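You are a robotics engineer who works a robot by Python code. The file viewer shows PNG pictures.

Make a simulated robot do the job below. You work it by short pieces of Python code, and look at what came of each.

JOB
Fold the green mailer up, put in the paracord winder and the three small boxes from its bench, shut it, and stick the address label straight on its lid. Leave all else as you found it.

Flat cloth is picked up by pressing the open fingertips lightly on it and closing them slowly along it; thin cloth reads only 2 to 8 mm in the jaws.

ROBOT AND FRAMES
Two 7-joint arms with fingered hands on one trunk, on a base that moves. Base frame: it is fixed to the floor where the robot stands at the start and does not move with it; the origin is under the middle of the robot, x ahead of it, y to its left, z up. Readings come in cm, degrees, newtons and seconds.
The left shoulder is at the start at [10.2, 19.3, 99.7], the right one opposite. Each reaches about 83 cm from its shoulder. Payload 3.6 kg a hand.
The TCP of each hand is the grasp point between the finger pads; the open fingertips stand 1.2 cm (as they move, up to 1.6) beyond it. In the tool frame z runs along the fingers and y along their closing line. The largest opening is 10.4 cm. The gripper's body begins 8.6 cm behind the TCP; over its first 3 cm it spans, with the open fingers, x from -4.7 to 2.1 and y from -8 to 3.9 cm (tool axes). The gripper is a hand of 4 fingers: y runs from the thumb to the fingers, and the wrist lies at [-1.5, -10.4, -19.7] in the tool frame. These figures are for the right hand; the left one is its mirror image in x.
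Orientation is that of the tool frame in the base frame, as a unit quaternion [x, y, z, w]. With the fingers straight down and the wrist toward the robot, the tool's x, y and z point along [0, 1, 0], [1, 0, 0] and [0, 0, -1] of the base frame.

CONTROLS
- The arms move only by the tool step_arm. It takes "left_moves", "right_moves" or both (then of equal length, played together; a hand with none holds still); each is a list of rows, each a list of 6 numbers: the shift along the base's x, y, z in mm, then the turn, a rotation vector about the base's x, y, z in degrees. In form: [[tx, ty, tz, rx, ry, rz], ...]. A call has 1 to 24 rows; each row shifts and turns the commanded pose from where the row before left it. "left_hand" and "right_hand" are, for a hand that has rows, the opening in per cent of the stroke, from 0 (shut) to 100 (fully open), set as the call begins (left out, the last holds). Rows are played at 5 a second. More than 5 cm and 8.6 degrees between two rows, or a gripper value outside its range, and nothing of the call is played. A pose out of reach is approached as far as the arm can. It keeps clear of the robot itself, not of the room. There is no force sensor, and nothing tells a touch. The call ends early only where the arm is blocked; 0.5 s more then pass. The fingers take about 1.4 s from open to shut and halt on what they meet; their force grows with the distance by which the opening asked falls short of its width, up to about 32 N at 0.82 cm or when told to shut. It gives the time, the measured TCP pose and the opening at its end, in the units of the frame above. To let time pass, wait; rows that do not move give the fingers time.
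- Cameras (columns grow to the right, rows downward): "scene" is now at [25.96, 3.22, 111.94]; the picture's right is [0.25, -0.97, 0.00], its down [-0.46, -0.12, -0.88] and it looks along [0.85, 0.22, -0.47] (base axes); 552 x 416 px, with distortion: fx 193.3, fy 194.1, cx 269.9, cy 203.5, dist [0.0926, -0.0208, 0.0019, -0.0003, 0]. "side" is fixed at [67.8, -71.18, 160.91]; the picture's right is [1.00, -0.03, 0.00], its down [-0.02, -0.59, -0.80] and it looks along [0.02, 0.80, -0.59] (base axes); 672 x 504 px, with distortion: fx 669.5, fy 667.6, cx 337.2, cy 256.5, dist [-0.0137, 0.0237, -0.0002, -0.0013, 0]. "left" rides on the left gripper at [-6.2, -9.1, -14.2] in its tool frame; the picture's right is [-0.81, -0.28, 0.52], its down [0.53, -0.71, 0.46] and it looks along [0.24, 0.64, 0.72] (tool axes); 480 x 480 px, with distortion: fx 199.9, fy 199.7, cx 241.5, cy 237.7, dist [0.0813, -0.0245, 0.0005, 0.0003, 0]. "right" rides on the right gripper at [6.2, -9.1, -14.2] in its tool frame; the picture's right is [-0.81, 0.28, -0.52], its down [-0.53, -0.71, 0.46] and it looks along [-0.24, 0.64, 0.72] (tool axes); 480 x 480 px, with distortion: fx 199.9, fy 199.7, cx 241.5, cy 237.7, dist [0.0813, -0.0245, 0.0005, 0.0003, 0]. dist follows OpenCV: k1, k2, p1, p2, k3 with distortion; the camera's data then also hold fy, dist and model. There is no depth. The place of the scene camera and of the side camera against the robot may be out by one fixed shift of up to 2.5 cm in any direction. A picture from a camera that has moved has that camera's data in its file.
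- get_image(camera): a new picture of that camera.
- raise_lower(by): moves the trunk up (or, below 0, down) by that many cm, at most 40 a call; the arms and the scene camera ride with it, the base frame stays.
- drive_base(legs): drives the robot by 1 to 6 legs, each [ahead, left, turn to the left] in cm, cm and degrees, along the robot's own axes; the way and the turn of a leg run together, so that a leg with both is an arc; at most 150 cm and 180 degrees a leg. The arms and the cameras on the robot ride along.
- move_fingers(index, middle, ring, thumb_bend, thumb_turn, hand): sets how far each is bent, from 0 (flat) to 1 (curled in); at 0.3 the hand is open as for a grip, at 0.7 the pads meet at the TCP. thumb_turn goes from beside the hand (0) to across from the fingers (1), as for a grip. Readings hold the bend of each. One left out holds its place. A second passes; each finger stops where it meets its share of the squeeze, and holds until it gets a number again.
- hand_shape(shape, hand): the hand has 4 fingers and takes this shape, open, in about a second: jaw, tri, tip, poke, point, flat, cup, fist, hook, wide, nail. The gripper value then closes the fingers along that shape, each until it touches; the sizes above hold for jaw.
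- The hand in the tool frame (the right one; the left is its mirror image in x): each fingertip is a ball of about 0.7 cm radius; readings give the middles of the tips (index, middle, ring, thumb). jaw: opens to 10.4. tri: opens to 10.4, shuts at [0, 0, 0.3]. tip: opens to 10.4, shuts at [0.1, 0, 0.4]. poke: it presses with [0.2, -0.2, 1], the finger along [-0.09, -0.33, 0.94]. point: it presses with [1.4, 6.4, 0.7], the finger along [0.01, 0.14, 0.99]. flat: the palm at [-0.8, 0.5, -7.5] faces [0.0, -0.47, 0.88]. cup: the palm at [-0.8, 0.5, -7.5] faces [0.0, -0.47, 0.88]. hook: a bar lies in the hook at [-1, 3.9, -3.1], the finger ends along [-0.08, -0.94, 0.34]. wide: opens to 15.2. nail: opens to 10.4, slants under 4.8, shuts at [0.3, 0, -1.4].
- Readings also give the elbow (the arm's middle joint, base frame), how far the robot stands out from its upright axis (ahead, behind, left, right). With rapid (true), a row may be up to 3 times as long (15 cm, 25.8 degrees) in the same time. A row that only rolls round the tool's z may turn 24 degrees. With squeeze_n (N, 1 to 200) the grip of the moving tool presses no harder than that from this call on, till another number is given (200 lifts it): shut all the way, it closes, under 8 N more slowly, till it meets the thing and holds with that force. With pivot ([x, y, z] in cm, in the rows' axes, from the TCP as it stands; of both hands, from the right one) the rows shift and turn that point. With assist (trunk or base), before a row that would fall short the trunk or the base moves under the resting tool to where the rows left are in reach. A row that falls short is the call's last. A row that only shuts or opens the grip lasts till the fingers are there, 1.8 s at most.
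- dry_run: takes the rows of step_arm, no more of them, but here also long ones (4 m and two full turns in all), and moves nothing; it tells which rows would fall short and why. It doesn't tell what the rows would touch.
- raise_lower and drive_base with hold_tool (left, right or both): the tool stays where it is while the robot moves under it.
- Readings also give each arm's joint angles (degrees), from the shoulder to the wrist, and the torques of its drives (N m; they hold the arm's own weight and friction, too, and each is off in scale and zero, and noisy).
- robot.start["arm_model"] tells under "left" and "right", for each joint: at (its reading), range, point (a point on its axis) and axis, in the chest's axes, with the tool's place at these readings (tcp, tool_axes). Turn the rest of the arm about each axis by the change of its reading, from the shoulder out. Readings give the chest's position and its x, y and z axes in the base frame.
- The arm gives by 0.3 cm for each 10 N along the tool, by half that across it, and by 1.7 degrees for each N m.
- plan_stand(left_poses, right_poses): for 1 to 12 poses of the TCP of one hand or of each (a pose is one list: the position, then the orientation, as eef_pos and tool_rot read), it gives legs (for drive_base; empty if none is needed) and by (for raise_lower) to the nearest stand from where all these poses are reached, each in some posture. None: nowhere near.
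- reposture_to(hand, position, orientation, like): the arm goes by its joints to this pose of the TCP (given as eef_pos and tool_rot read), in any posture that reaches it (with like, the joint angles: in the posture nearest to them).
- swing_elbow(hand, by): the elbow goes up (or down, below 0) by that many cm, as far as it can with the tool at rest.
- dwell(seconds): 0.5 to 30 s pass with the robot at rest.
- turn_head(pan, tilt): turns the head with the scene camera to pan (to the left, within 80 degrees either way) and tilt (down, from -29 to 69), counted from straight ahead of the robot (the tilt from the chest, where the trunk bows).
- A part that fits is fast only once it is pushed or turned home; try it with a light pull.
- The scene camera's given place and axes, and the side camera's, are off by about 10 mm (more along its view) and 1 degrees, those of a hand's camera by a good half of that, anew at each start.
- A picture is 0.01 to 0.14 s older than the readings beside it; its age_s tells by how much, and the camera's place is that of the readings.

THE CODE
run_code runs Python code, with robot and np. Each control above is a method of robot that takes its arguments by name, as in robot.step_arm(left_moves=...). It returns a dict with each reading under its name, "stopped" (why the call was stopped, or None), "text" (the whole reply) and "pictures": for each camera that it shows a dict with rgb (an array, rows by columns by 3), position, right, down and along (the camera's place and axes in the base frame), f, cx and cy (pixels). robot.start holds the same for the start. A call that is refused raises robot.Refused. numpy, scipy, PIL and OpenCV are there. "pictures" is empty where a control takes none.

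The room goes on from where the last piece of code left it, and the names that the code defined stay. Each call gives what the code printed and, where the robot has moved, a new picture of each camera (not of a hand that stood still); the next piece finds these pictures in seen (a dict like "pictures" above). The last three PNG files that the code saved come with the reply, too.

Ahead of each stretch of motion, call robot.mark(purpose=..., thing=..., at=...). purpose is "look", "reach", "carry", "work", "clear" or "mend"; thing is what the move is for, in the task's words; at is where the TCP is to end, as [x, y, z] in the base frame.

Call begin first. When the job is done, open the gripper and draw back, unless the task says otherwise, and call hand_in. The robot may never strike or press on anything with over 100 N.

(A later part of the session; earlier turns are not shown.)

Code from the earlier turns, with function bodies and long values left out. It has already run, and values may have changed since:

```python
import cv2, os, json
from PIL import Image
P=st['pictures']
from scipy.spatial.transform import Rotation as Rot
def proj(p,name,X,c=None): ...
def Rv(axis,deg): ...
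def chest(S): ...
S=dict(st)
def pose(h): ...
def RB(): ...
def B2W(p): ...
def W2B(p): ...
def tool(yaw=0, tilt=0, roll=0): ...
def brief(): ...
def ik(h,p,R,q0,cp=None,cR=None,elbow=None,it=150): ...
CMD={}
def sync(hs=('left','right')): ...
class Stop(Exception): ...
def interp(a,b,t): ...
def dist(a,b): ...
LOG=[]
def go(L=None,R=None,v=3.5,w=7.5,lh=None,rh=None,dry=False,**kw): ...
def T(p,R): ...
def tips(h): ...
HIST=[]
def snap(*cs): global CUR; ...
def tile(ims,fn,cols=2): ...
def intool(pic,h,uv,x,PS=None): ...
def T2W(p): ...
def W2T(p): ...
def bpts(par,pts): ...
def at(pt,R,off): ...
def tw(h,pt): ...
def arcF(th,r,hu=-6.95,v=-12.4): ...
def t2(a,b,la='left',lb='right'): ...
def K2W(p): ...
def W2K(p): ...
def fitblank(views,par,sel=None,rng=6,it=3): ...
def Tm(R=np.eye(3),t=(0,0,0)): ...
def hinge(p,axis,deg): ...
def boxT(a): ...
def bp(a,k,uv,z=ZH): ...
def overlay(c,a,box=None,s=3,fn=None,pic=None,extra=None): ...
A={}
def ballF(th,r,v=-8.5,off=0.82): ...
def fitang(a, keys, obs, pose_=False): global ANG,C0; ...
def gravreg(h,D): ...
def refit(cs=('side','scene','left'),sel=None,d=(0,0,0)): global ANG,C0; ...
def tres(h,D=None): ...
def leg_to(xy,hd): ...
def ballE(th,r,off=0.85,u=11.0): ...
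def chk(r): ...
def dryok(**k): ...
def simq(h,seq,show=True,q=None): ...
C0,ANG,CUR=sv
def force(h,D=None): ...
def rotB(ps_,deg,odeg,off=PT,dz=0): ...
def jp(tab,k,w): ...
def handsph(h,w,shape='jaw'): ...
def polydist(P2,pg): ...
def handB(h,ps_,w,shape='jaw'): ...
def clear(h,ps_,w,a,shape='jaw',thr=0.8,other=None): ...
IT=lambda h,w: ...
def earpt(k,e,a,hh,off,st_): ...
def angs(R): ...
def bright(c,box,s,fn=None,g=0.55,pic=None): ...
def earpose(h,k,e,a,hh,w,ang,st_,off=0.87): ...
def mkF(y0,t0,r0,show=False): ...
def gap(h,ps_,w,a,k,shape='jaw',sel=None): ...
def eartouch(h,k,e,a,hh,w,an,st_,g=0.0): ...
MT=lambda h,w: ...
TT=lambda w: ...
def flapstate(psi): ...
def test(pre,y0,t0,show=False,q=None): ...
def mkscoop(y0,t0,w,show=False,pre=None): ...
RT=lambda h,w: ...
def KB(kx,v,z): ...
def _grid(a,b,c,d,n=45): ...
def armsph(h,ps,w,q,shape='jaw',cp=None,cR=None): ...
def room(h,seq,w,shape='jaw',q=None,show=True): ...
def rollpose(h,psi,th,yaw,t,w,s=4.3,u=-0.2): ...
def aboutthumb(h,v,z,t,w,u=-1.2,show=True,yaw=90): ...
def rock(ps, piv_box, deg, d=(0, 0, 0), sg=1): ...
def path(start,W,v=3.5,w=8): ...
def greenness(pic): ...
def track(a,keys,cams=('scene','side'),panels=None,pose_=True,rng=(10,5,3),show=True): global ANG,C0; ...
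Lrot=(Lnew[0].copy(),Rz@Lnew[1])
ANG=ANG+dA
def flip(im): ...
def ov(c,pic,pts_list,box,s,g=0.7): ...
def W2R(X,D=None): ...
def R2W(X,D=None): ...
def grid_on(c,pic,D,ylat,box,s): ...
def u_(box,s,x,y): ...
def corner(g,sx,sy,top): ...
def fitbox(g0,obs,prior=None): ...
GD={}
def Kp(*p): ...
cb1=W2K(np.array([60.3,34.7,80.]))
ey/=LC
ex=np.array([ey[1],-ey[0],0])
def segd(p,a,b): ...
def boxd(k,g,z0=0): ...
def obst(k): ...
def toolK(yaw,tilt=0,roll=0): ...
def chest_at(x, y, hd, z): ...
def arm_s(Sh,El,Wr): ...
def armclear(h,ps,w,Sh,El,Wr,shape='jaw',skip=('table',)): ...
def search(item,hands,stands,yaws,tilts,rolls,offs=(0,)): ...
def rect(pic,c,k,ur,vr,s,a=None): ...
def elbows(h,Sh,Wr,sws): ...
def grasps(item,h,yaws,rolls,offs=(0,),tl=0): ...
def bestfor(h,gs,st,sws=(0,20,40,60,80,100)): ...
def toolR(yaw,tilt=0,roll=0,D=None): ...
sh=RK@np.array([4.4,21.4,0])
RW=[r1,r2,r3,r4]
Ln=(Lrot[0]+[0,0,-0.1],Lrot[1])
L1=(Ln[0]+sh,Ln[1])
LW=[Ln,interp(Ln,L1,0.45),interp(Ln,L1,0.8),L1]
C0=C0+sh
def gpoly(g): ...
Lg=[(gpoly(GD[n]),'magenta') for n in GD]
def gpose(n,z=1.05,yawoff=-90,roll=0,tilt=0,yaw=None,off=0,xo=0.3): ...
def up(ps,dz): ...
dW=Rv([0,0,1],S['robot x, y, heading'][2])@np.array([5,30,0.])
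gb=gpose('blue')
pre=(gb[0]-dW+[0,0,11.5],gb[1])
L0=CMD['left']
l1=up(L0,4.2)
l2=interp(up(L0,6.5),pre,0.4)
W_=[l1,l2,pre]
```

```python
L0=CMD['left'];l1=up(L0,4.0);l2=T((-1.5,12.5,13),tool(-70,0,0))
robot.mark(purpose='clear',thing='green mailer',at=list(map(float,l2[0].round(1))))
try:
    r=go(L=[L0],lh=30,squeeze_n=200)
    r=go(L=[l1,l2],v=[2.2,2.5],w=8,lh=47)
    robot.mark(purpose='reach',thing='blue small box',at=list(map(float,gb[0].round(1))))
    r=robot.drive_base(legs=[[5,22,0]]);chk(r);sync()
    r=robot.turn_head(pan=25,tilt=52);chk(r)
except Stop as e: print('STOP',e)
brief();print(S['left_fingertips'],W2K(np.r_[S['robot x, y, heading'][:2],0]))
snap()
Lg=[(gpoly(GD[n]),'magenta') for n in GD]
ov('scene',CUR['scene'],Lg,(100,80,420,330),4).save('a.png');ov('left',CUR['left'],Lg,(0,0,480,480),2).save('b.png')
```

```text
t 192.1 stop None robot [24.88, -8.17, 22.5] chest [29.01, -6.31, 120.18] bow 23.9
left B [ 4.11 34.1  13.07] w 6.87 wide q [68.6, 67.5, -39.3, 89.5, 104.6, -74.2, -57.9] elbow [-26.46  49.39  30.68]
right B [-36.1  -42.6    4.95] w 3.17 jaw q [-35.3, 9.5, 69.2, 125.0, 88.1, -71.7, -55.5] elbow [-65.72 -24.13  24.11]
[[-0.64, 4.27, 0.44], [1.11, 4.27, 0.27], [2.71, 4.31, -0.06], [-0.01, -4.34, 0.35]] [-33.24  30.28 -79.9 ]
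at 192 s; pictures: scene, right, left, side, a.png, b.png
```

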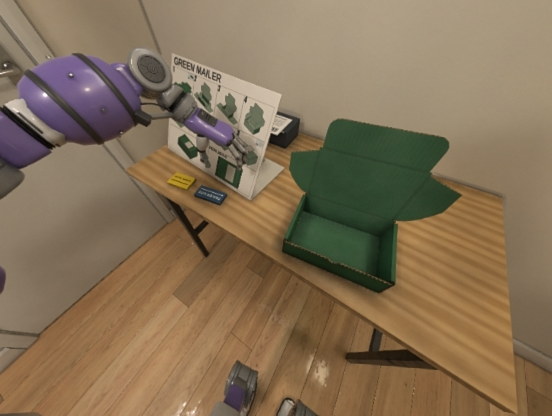

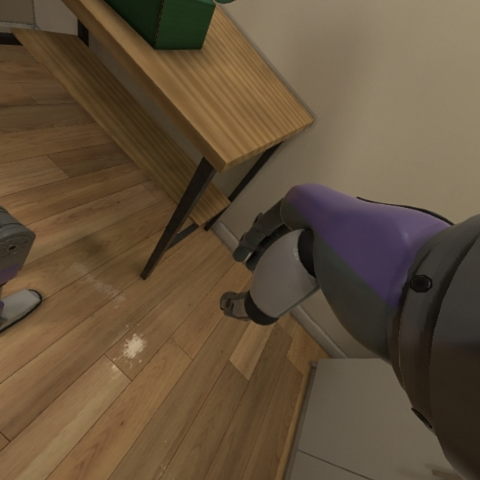

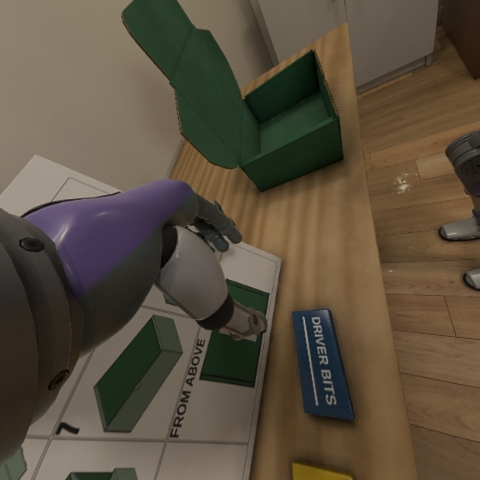

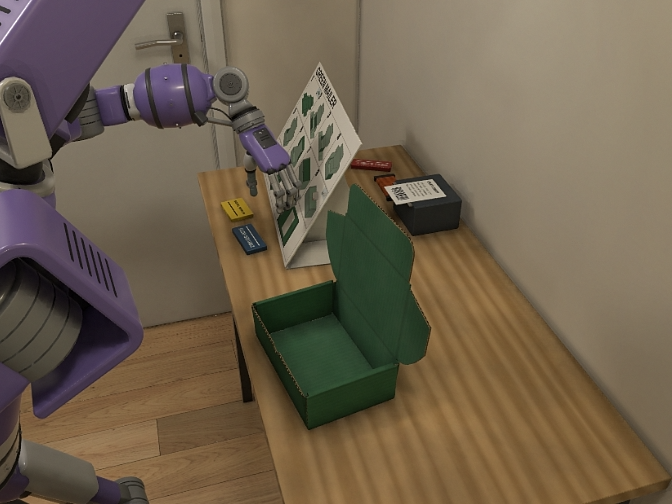

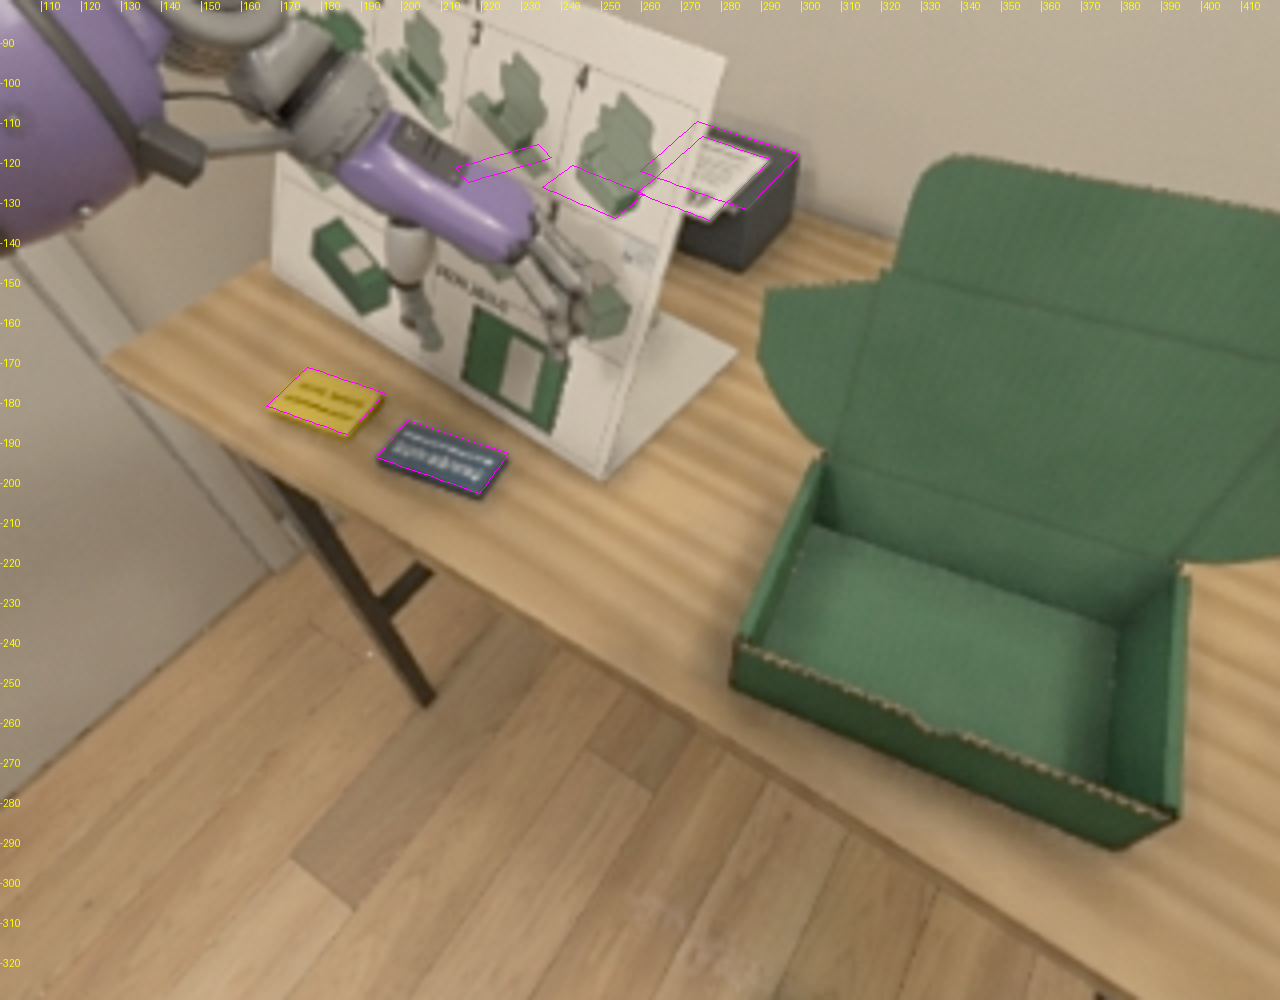

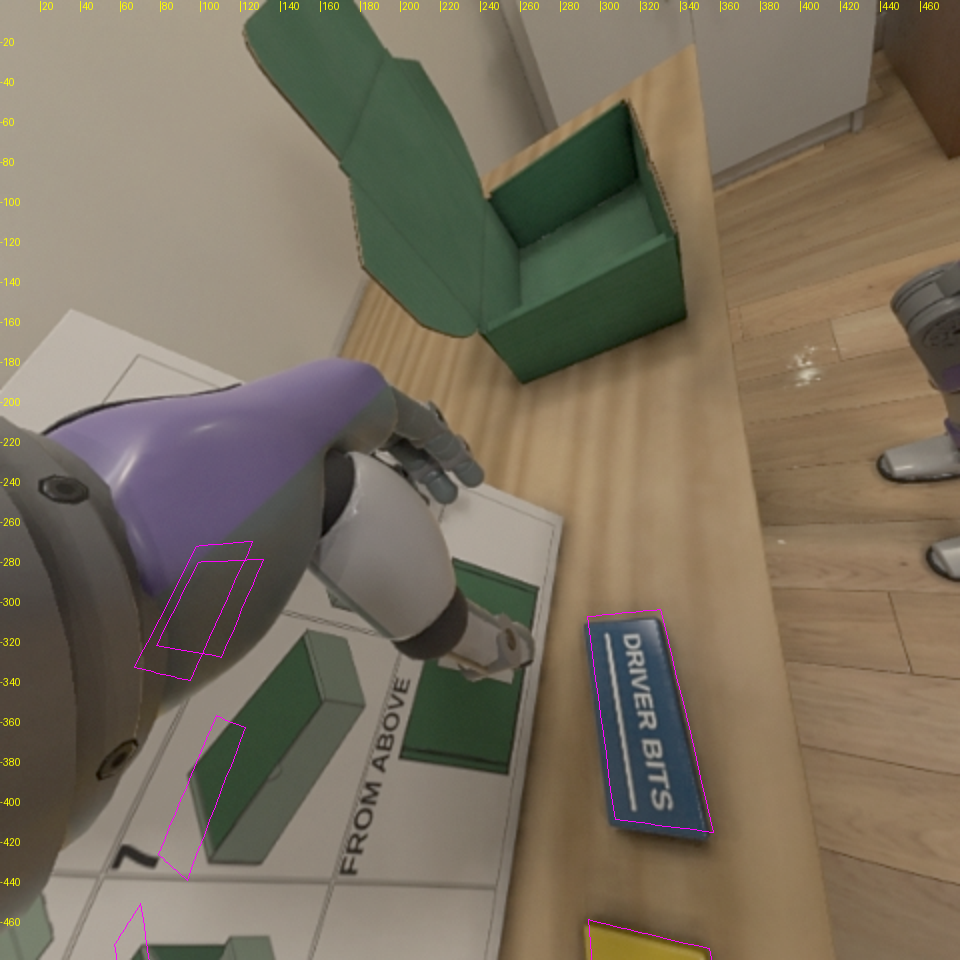

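```python
def simarm(h,seq,w,q=None,cp=None,cR=None,show=True,a=None):
    q=np.array(S[h+'_joint angles']) if q is None else q
    if cp is None: cp,cR=chest(S)
    sg=1 if h=='left' else -1;Sh=cp+cR@[2,19.26*sg,0]
    for i,ps in enumerate(seq):
        q,e,El,Wr=ik(h,ps[0],ps[1],q,cp,cR)
        o=armclear(h,ps,w,Sh,El,Wr)
        if show: print(i,W2K(ps[0]).round(1),q.round().astype(int),'e%.1f'%e,'el',W2K(El).round(),' '.join('%s/%s:%.1f'%(k,v[1],v[0]) for k,v in sorted(o.items(),key=lambda x:x[1][0]) if v[0]<5),'|',clear(h,ps,w,a or A,'jaw',1.2) if np.linalg.norm(W2B(ps[0])[:2])<30 else '')
    return q
gb=gpose('blue',z=1.05);gb=(gb[0]-0.15*gb[1][:,1],gb[1])
W_=[up(gb,3.2),gb]
simarm('left',path(CMD['left'],W_,3,16),6.9)
if dryok(L=W_):
    robot.mark(purpose='reach',thing='blue small box',at=list(map(float,gb[0].round(1))))
    try:
        r=go(L=W_,v=[3.5,1.1],w=8.2)
    except Stop as e: print('STOP',e)
    brief();print(W2K(B2W(tips('left'))).round(2),force('left'))
    snap()
    ov('left',CUR['left'],Lg,(120,160,400,440),3.5).save('b.png');ov('side',CUR['side'],Lg,(200,180,300,280),9).save('a.png')
```

```text
0 [ 9.6 70.1 11.2] [ 62  74 -40  96 102 -61 -45] e0.0 el [-25.  81.  32.] card/ringtip:3.0 strut/ringtip:3.5 | 
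1 [ 8.8 71.1  9.5] [ 57  79 -42 102  96 -48 -29] e0.0 el [-28.  81.  34.] card/ringtip:2.9 strut/ringtip:3.2 | 
2 [ 8.1 72.1  7.8] [ 53  83 -44 107  82 -39  -5] e0.0 el [-29.  81.  35.] card/ringtip:3.0 strut/ringtip:3.3 | 
3 [ 7.3 73.1  6. ] [ 48  84 -44 111  62 -36  24] e0.0 el [-30.  81.  36.] card/idxtip:3.1 strut/idxtip:3.4 foot/idxtip:4.8 | 
4 [ 6.5 74.   4.3] [ 44  84 -44 114  44 -41  50] e0.0 el [-30.  81.  35.] card/idxtip:2.9 strut/idxtip:3.3 foot/idxtip:3.5 | 
5 [ 6.5 74.   2.7] [ 43  82 -44 112  42 -40  51] e0.0 el [-29.  81.  34.] card/idxtip:2.1 foot/idxtip:2.3 strut/idxtip:2.4 | 
6 [ 6.5 74.   1.1] [ 42  80 -45 110  39 -39  51] e0.0 el [-29.  81.  33.] card/idxtip:1.4 foot/idxtip:1.6 strut/idxtip:1.7 | 
dry 11 every row is in reach
left fingertips at the last pose, as now bent (base frame): [[56.2, 45.7, 80.6], [55.5, 47.2, 80.7], [54.9, 48.7, 81.0], [48.2, 42.6, 80.7]]
t 195.0 stop None robot [24.87, -8.17, 22.5] chest [29.0, -6.33, 120.19] bow 23.9
left B [ 0.97 39.52  1.14] w 6.86 wide q [41.7, 80.0, -44.2, 109.8, 39.8, -38.7, 50.4] elbow [-33.2   51.81  33.2 ]
right B [-36.12 -42.61   4.94] w 3.17 jaw q [-35.3, 9.5, 69.2, 125.0, 88.1, -71.7, -55.5] elbow [-65.72 -24.13  24.11]
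[[10.87 74.21  0.76]
 [10.57 75.93  0.94]
 [10.34 77.51  1.27]
 [ 2.28 73.35  0.83]] [-2.7 -0.   1.9]
at 195 s; pictures: scene, left, side, b.png, a.png
```

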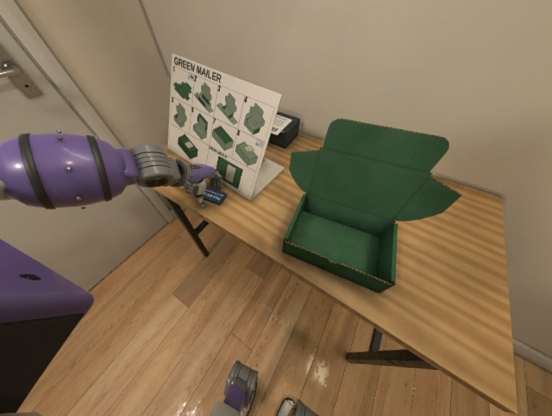

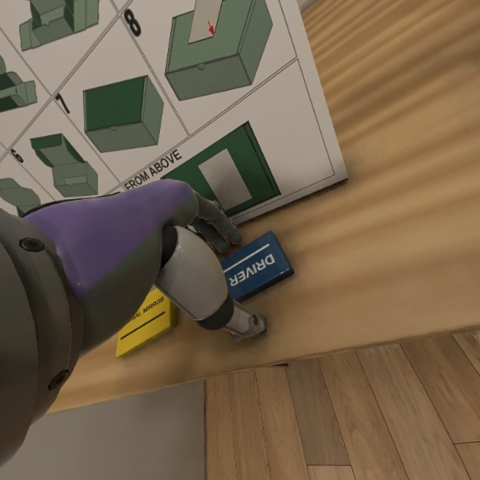

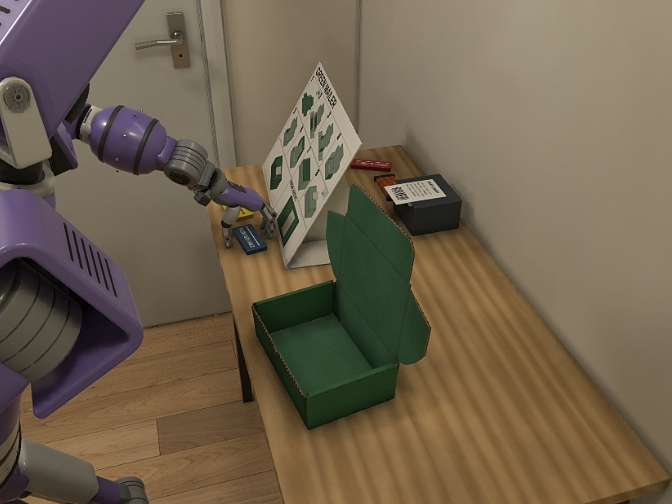

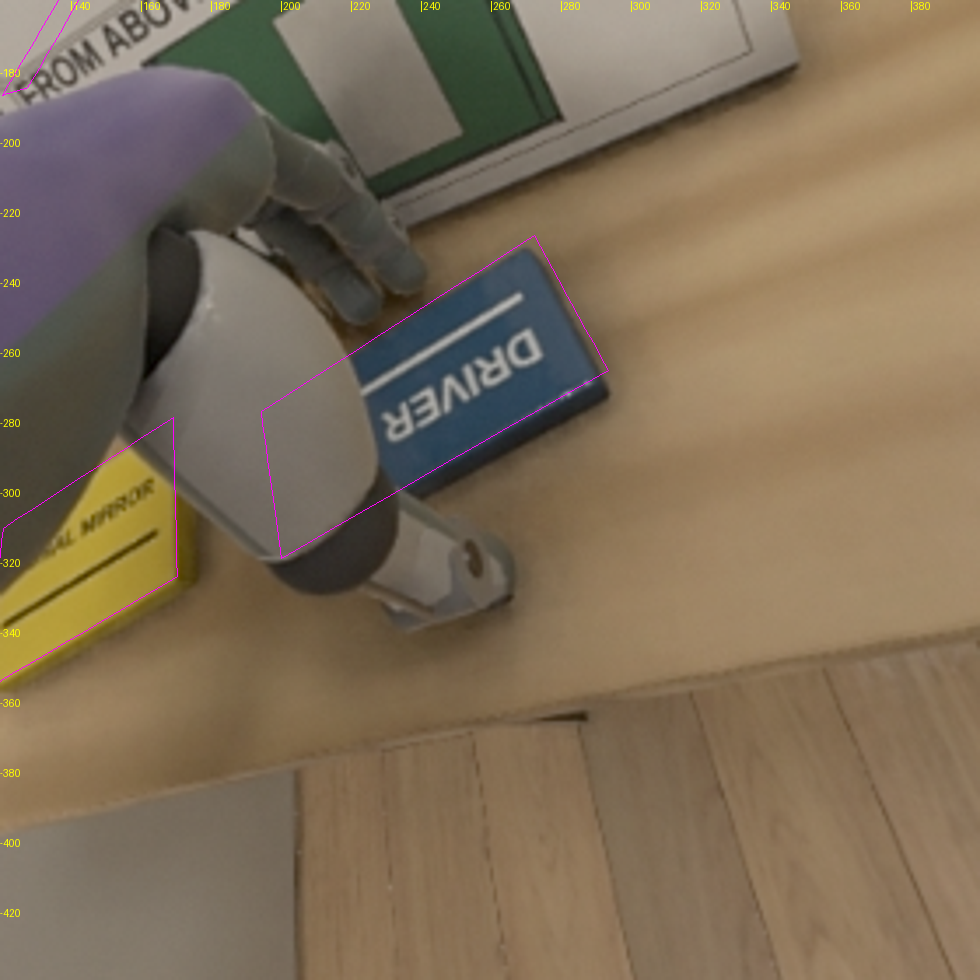

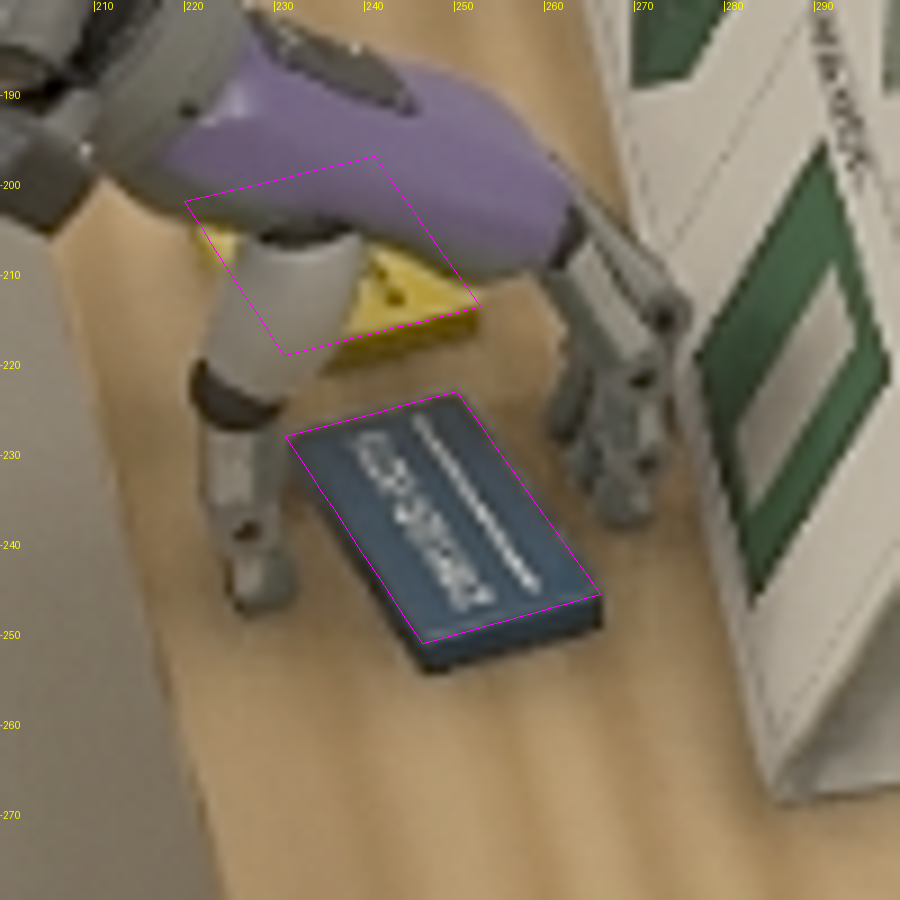

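```python
CARDPIC=CUR['left']
try:
    r=go(L=[CMD['left']],lh=0,squeeze_n=10)
except Stop as e: print('STOP',e)
brief();print(W2K(B2W(tips('left'))).round(2),force('left'),S['left_fingertips'])
snap()
ov('left',CUR['left'],Lg,(160,200,320,360),5).save('b.png')
# rectify the card
def cardrect(pic,c,yr,sr,s):
    ys=np.arange(yr[1],yr[0],-1/s);ss=np.arange(sr[1],sr[0],-1/s);s_,y_=np.meshgrid(ss,ys,indexing='ij')
    d=np.array([15.2,26.2])/np.hypot(15.2,26.2)
    k=cb1+y_.reshape(-1,1)*ey+s_.reshape(-1,1)*(d[0]*ex+[0,0,d[1]]);uv=proj(pic,c,K2W(k)).reshape(len(ss),len(ys),2).astype(np.float32)
    return Image.fromarray(cv2.remap((255*(pic['rgb']/255.)**0.6).astype(np.uint8),uv[...,0],uv[...,1],cv2.INTER_CUBIC))
cardrect(CARDPIC,'left',(-1,33),(-1,22),45).save('a.png')
```

```text
t 196.1 stop None robot [24.88, -8.17, 22.5] chest [29.0, -6.33, 120.18] bow 23.9
left B [ 1.17 39.41  1.22] w 4.74 wide q [41.8, 79.9, -44.2, 109.8, 39.9, -38.7, 50.4] elbow [-33.21  52.03  32.55]
right B [-36.12 -42.61   4.94] w 3.17 jaw q [-35.3, 9.4, 69.2, 125.0, 88.1, -71.7, -55.5] elbow [-65.72 -24.13  24.11]
[[ 9.82 73.97  0.87]
 [ 9.41 75.61  0.88]
 [ 9.13 77.17  1.3 ]
 [ 3.6  73.46  1.  ]] [-4.2 -0.3  1.4] [[-0.58, 3.0, 0.42], [1.1, 2.88, 0.41], [2.69, 2.87, -0.01], [-0.02, -3.21, 0.25]]
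at 196 s; pictures: scene, left, side, b.png, a.png
```

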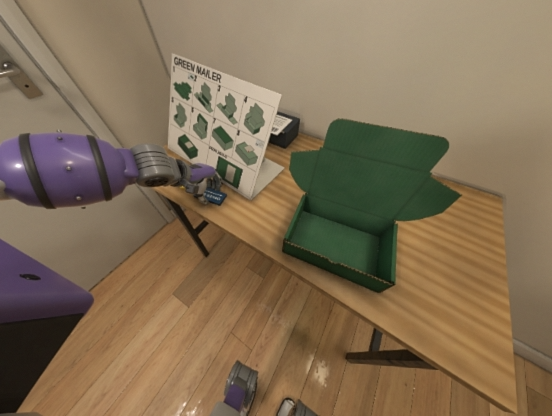

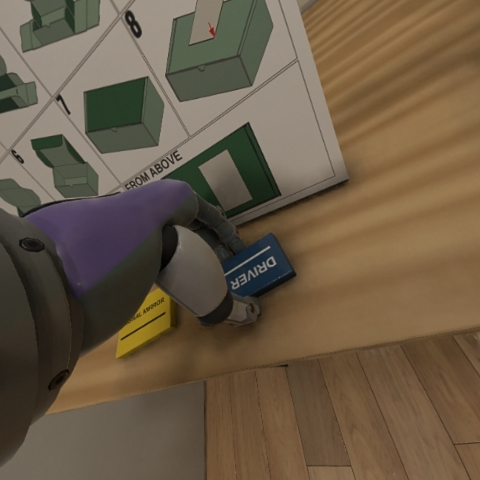

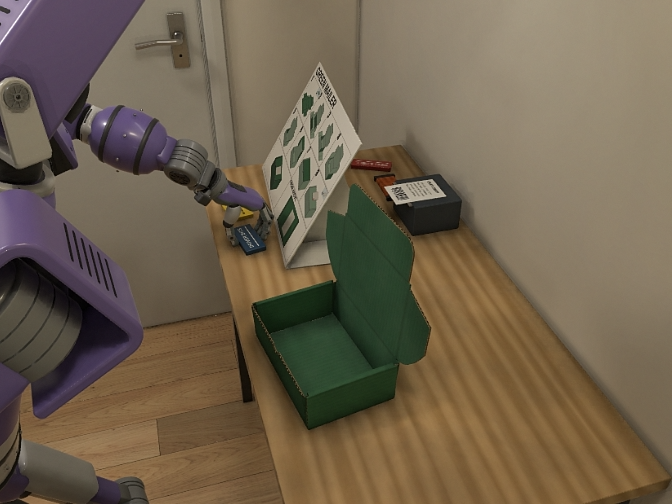

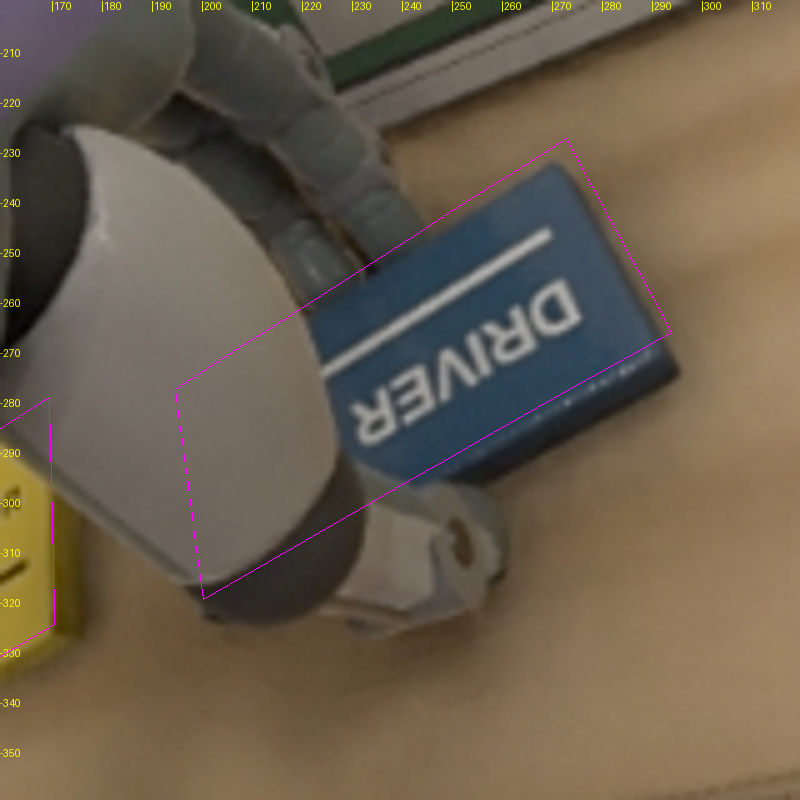

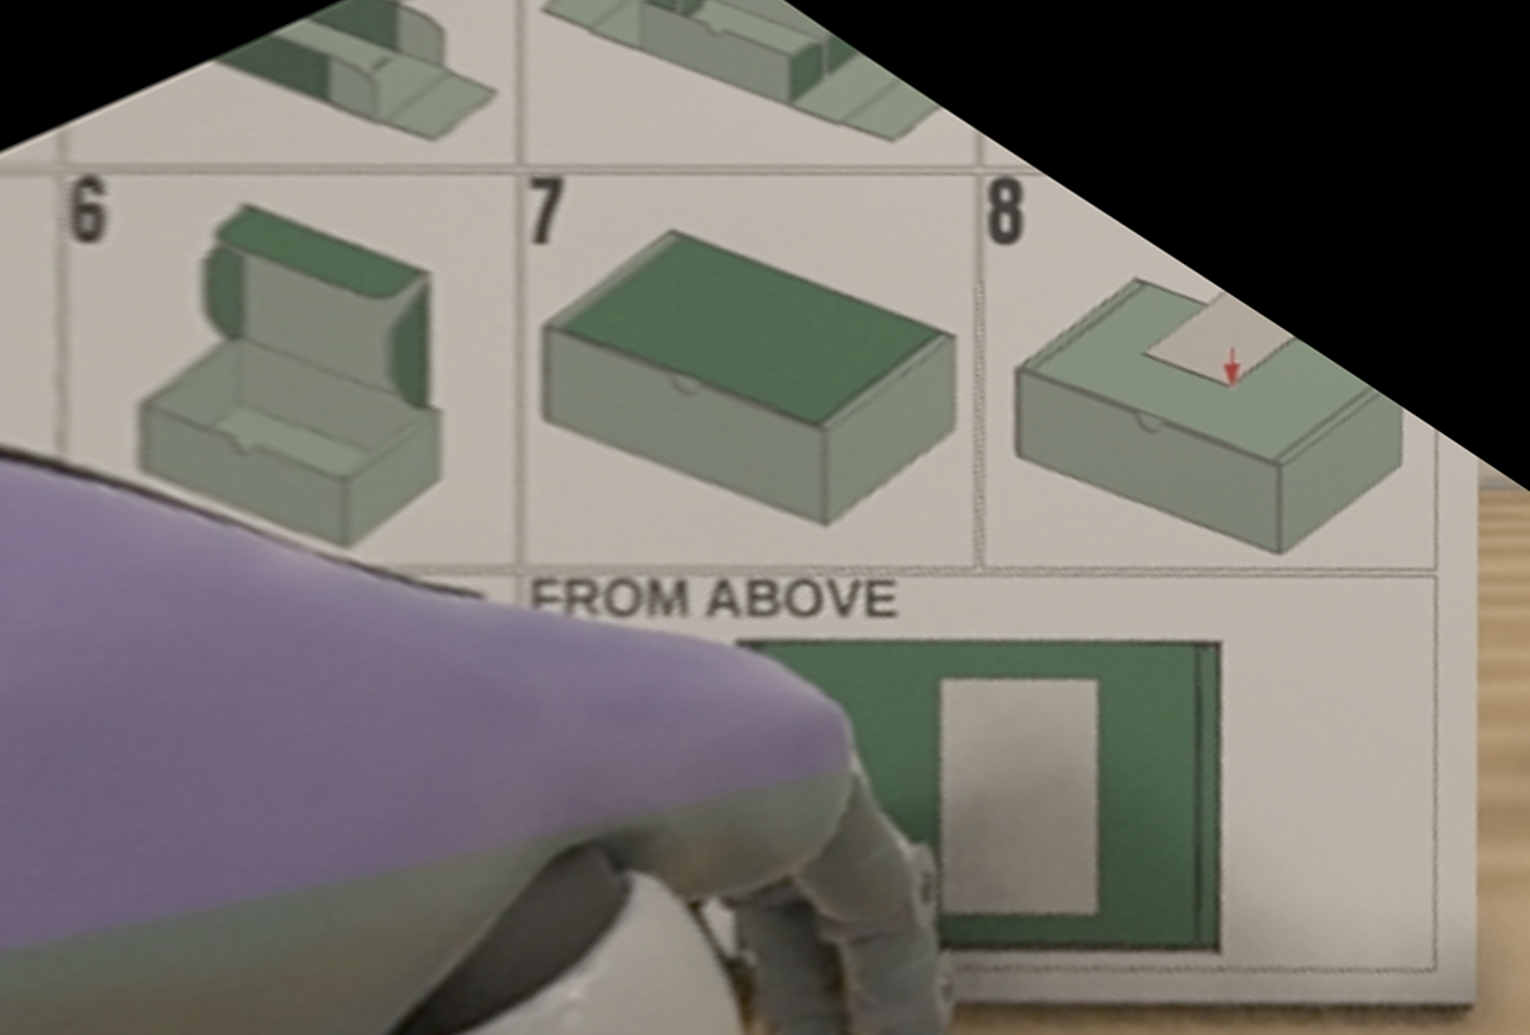

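```python
Rb=tool(0,0,0)
pb=T((1.2,-4.7,1.42),Rb)
L0=CMD['left']
W_=[up(L0,1.5),(L0[0]+RB()@np.array([-0.8,-3,5.5]),L0[1]),T((-0.5,26,11),Rb),T((-0.5,16,12.2),Rb),T((-0.3,2,11.8),Rb),T((0.6,-4.0,9.0),Rb),up(pb,3),pb]
simarm('left',W_,4.7)
robot.mark(purpose='carry',thing='blue small box',at=list(map(float,pb[0].round(1))))
try:
    r=go(L=W_[:2],v=[0.8,2.6],w=8.2)
    print(S['left_width'])
    snap('left','side');ov('left',CUR['left'],[],(160,200,320,360),4).save('b.png')
    if S['left_width']>3.9:
        r=go(L=W_[2:],v=[4,4.5,4.5,3.8,2.6,1.1],w=8.2)
except Stop as e: print('STOP',e)
brief();print(tips('left').round(2),force('left'))
snap()
bright('left',(100,130,400,430),3.2,'a.png')
```

```text
0 [ 6.5 74.   2.6] [ 42  82 -44 112  42 -40  51] e0.0 el [-30.  81.  34.] card/idxtip:3.0 foot/idxtip:3.1 strut/idxtip:3.3 | 
1 [ 6.2 71.   6.6] [ 45  84 -42 121  42 -48  54] e0.0 el [-30.  81.  35.]  | 
2 [ 7.2 60.5 11. ] [ 56  70 -42 133  39 -74  59] e0.0 el [-25.  80.  30.]  | 
3 [ 8.7 50.6 12.2] [ 66  48 -51 135  31 -95  65] e0.0 el [-16.  74.  24.]  | 
4 [11.1 36.8 11.8] [  74   21  -63  123   20 -108   71] e0.0 el [-8. 62. 20.]  | 
5 [12.9 31.1  9. ] [  74   12  -68  111   15 -105   73] e0.0 el [-6. 57. 20.]  | 
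6 [13.6 30.5  4.5] [ 71  11 -71 105  11 -98  74] e0.0 el [-7. 57. 18.]  | 
7 [13.6 30.5  1.5] [ 69  12 -73 102   9 -93  75] e0.0 el [-8. 57. 17.]  | idxtip/base:0.1 midtip/base:0.1 thtip/base:0.2 idxtip/table:0.3 midtip/table:0.3 ringtip/base:0.4 thtip/table:0.5 ringtip/table:0.7
3.82
t 197.5 stop None robot [24.88, -8.17, 22.5] chest [29.01, -6.31, 120.18] bow 23.9
left B [ 0.21 36.62  6.48] w 3.82 wide q [44.3, 84.1, -41.1, 120.4, 42.6, -47.4, 54.1] elbow [-33.67  52.23  35.21]
right B [-36.11 -42.6    4.95] w 3.17 jaw q [-35.3, 9.5, 69.2, 125.0, 88.1, -71.7, -55.5] elbow [-65.72 -24.13  24.11]
[[ 2.73 36.06  6.1 ]
 [ 2.69 37.77  6.12]
 [ 2.46 39.47  6.44]
 [-2.71 36.54  6.16]] [-2.2 -0.4  3.1]
at 198 s; pictures: scene, left, side, b.png, a.png
```

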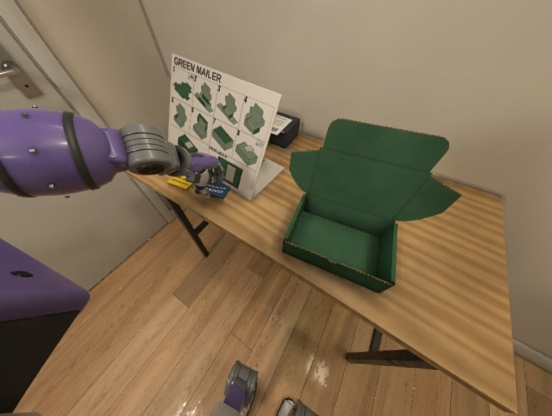

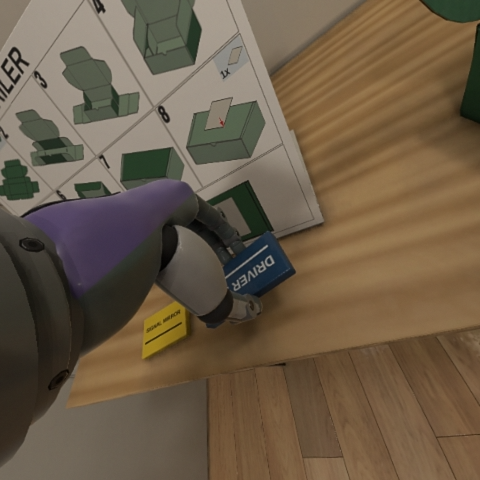

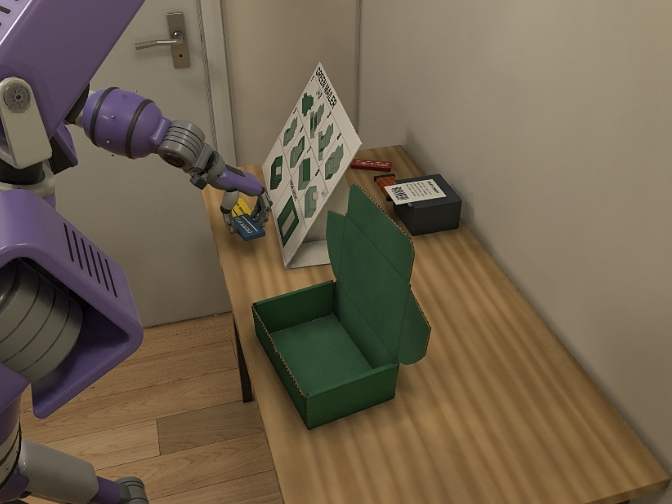

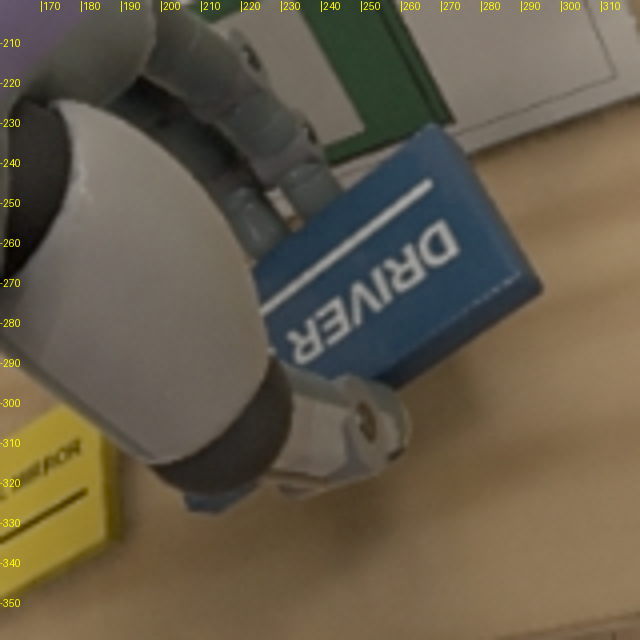

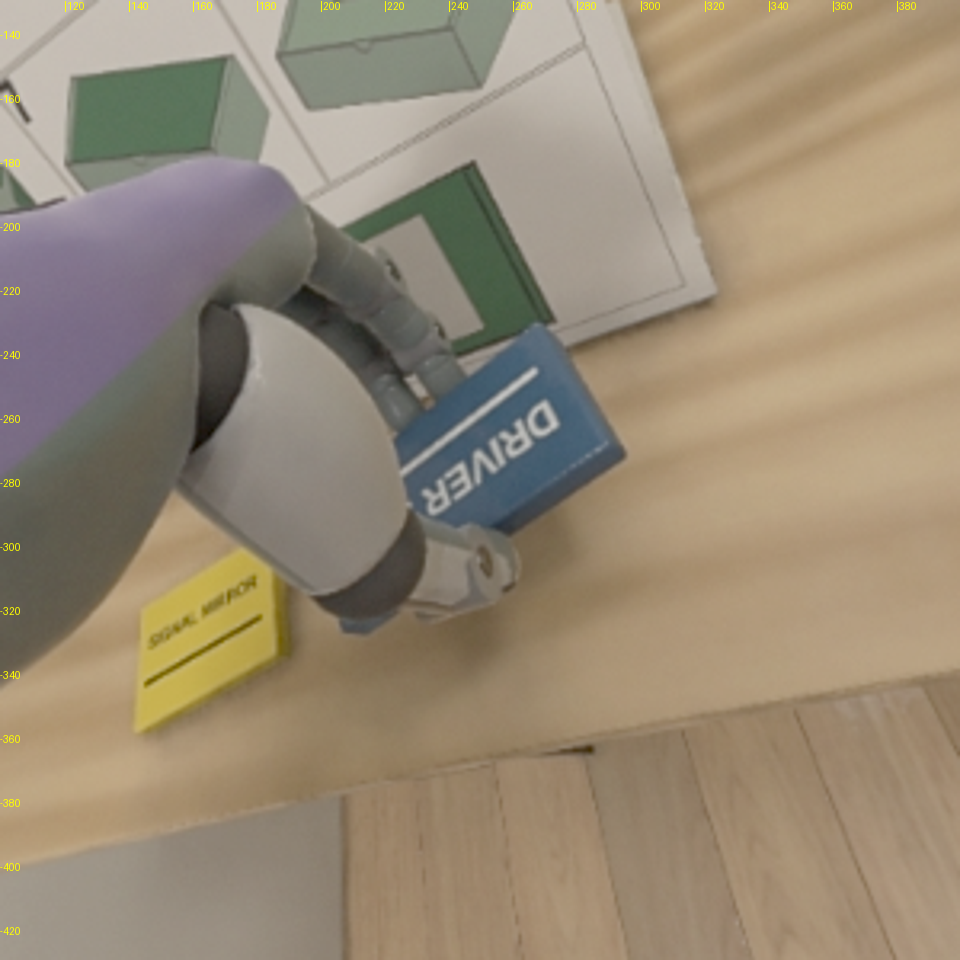

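```python
p,R=pose('left')
def held(h,g,dz=0.35,dx=0.3,dy=0):
    p,R=pose(h);l,w,hh=g[3:]
    return [[p+R@[dx+sx*l/2,dy+sy*w/2,dz+z] for sx,sy in ((1,1),(1,-1),(-1,-1),(-1,1),(1,1))] for z in (0,hh)]
Hh=[(x,c) for x,c in zip(held('left',GD['blue'],0.25),('magenta','cyan'))]
tile([ov('side',CUR['side'],Hh,(215,190,280,255),11),ov('scene',CUR['scene'],Hh,(185,165,240,220),13),ov('left',CUR['left'],Hh,(190,215,310,335),6)],'a.png',2)
print(S['left_fingertips'])
```

```text
[[-0.6, 2.51, 0.38], [1.11, 2.5, 0.37], [2.81, 2.3, 0.05], [-0.03, -2.92, 0.32]]
at 198 s; pictures: a.png
```

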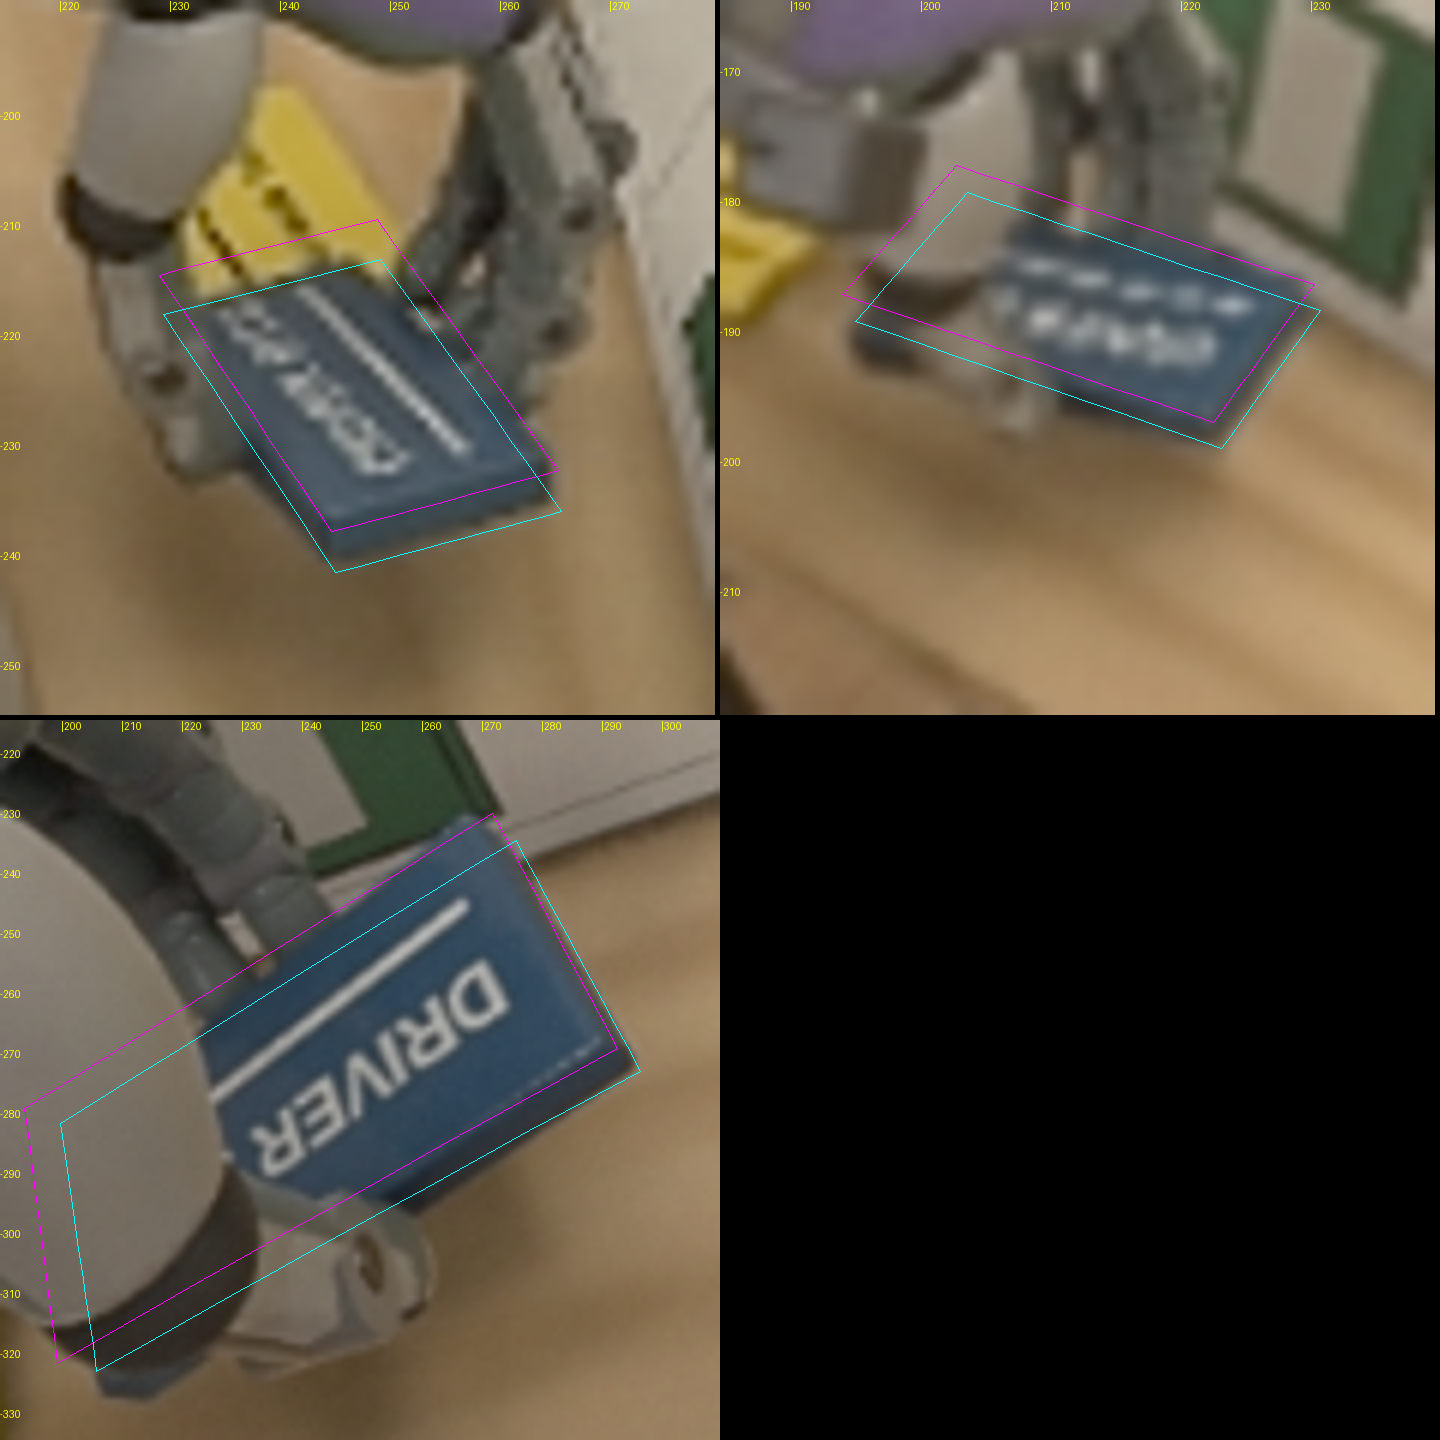

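```python
W2=[T((-0.5,26,11),Rb),T((-0.5,16,12.2),Rb),T((-0.3,2,11.8),Rb),T((0.6,-4.0,9.0),Rb),up(pb,3),up(pb,0.08)]
if dryok(L=W2):
    try:
        r=go(L=W2,v=[3.8,4.2,4.2,3.6,2.4,1.0],w=8.2)
    except Stop as e: print('STOP',e)
    brief();print(tips('left').round(2),force('left'))
    snap()
    bright('left',(100,130,400,430),3.2,'a.png');overlay('side',A,(230,250,430,440),4.5,'b.png')
```

```text
dry 17 every row is in reach
left fingertips at the last pose, as now bent (base frame): [[72.7, 4.6, 81.1], [72.1, 6.1, 81.1], [71.2, 7.6, 81.5], [67.5, 2.9, 81.2]]
t 201.4 stop None robot [24.88, -8.17, 22.5] chest [29.02, -6.31, 120.16] bow 23.9
left B [ 1.35 -4.6   1.62] w 3.82 wide q [68.6, 11.6, -72.2, 102.2, 8.5, -93.8, 74.0] elbow [-16.46  24.64  17.  ]
right B [-36.1  -42.6    4.94] w 3.17 jaw q [-35.3, 9.5, 69.2, 125.0, 88.1, -71.7, -55.5] elbow [-65.72 -24.13  24.11]
[[ 3.86 -5.21  1.24]
 [ 3.85 -3.5   1.26]
 [ 3.67 -1.75  1.59]
 [-1.57 -4.63  1.3 ]] [-4.4  0.9  4.3]
at 201 s; pictures: scene, left, side, a.png, b.png
```

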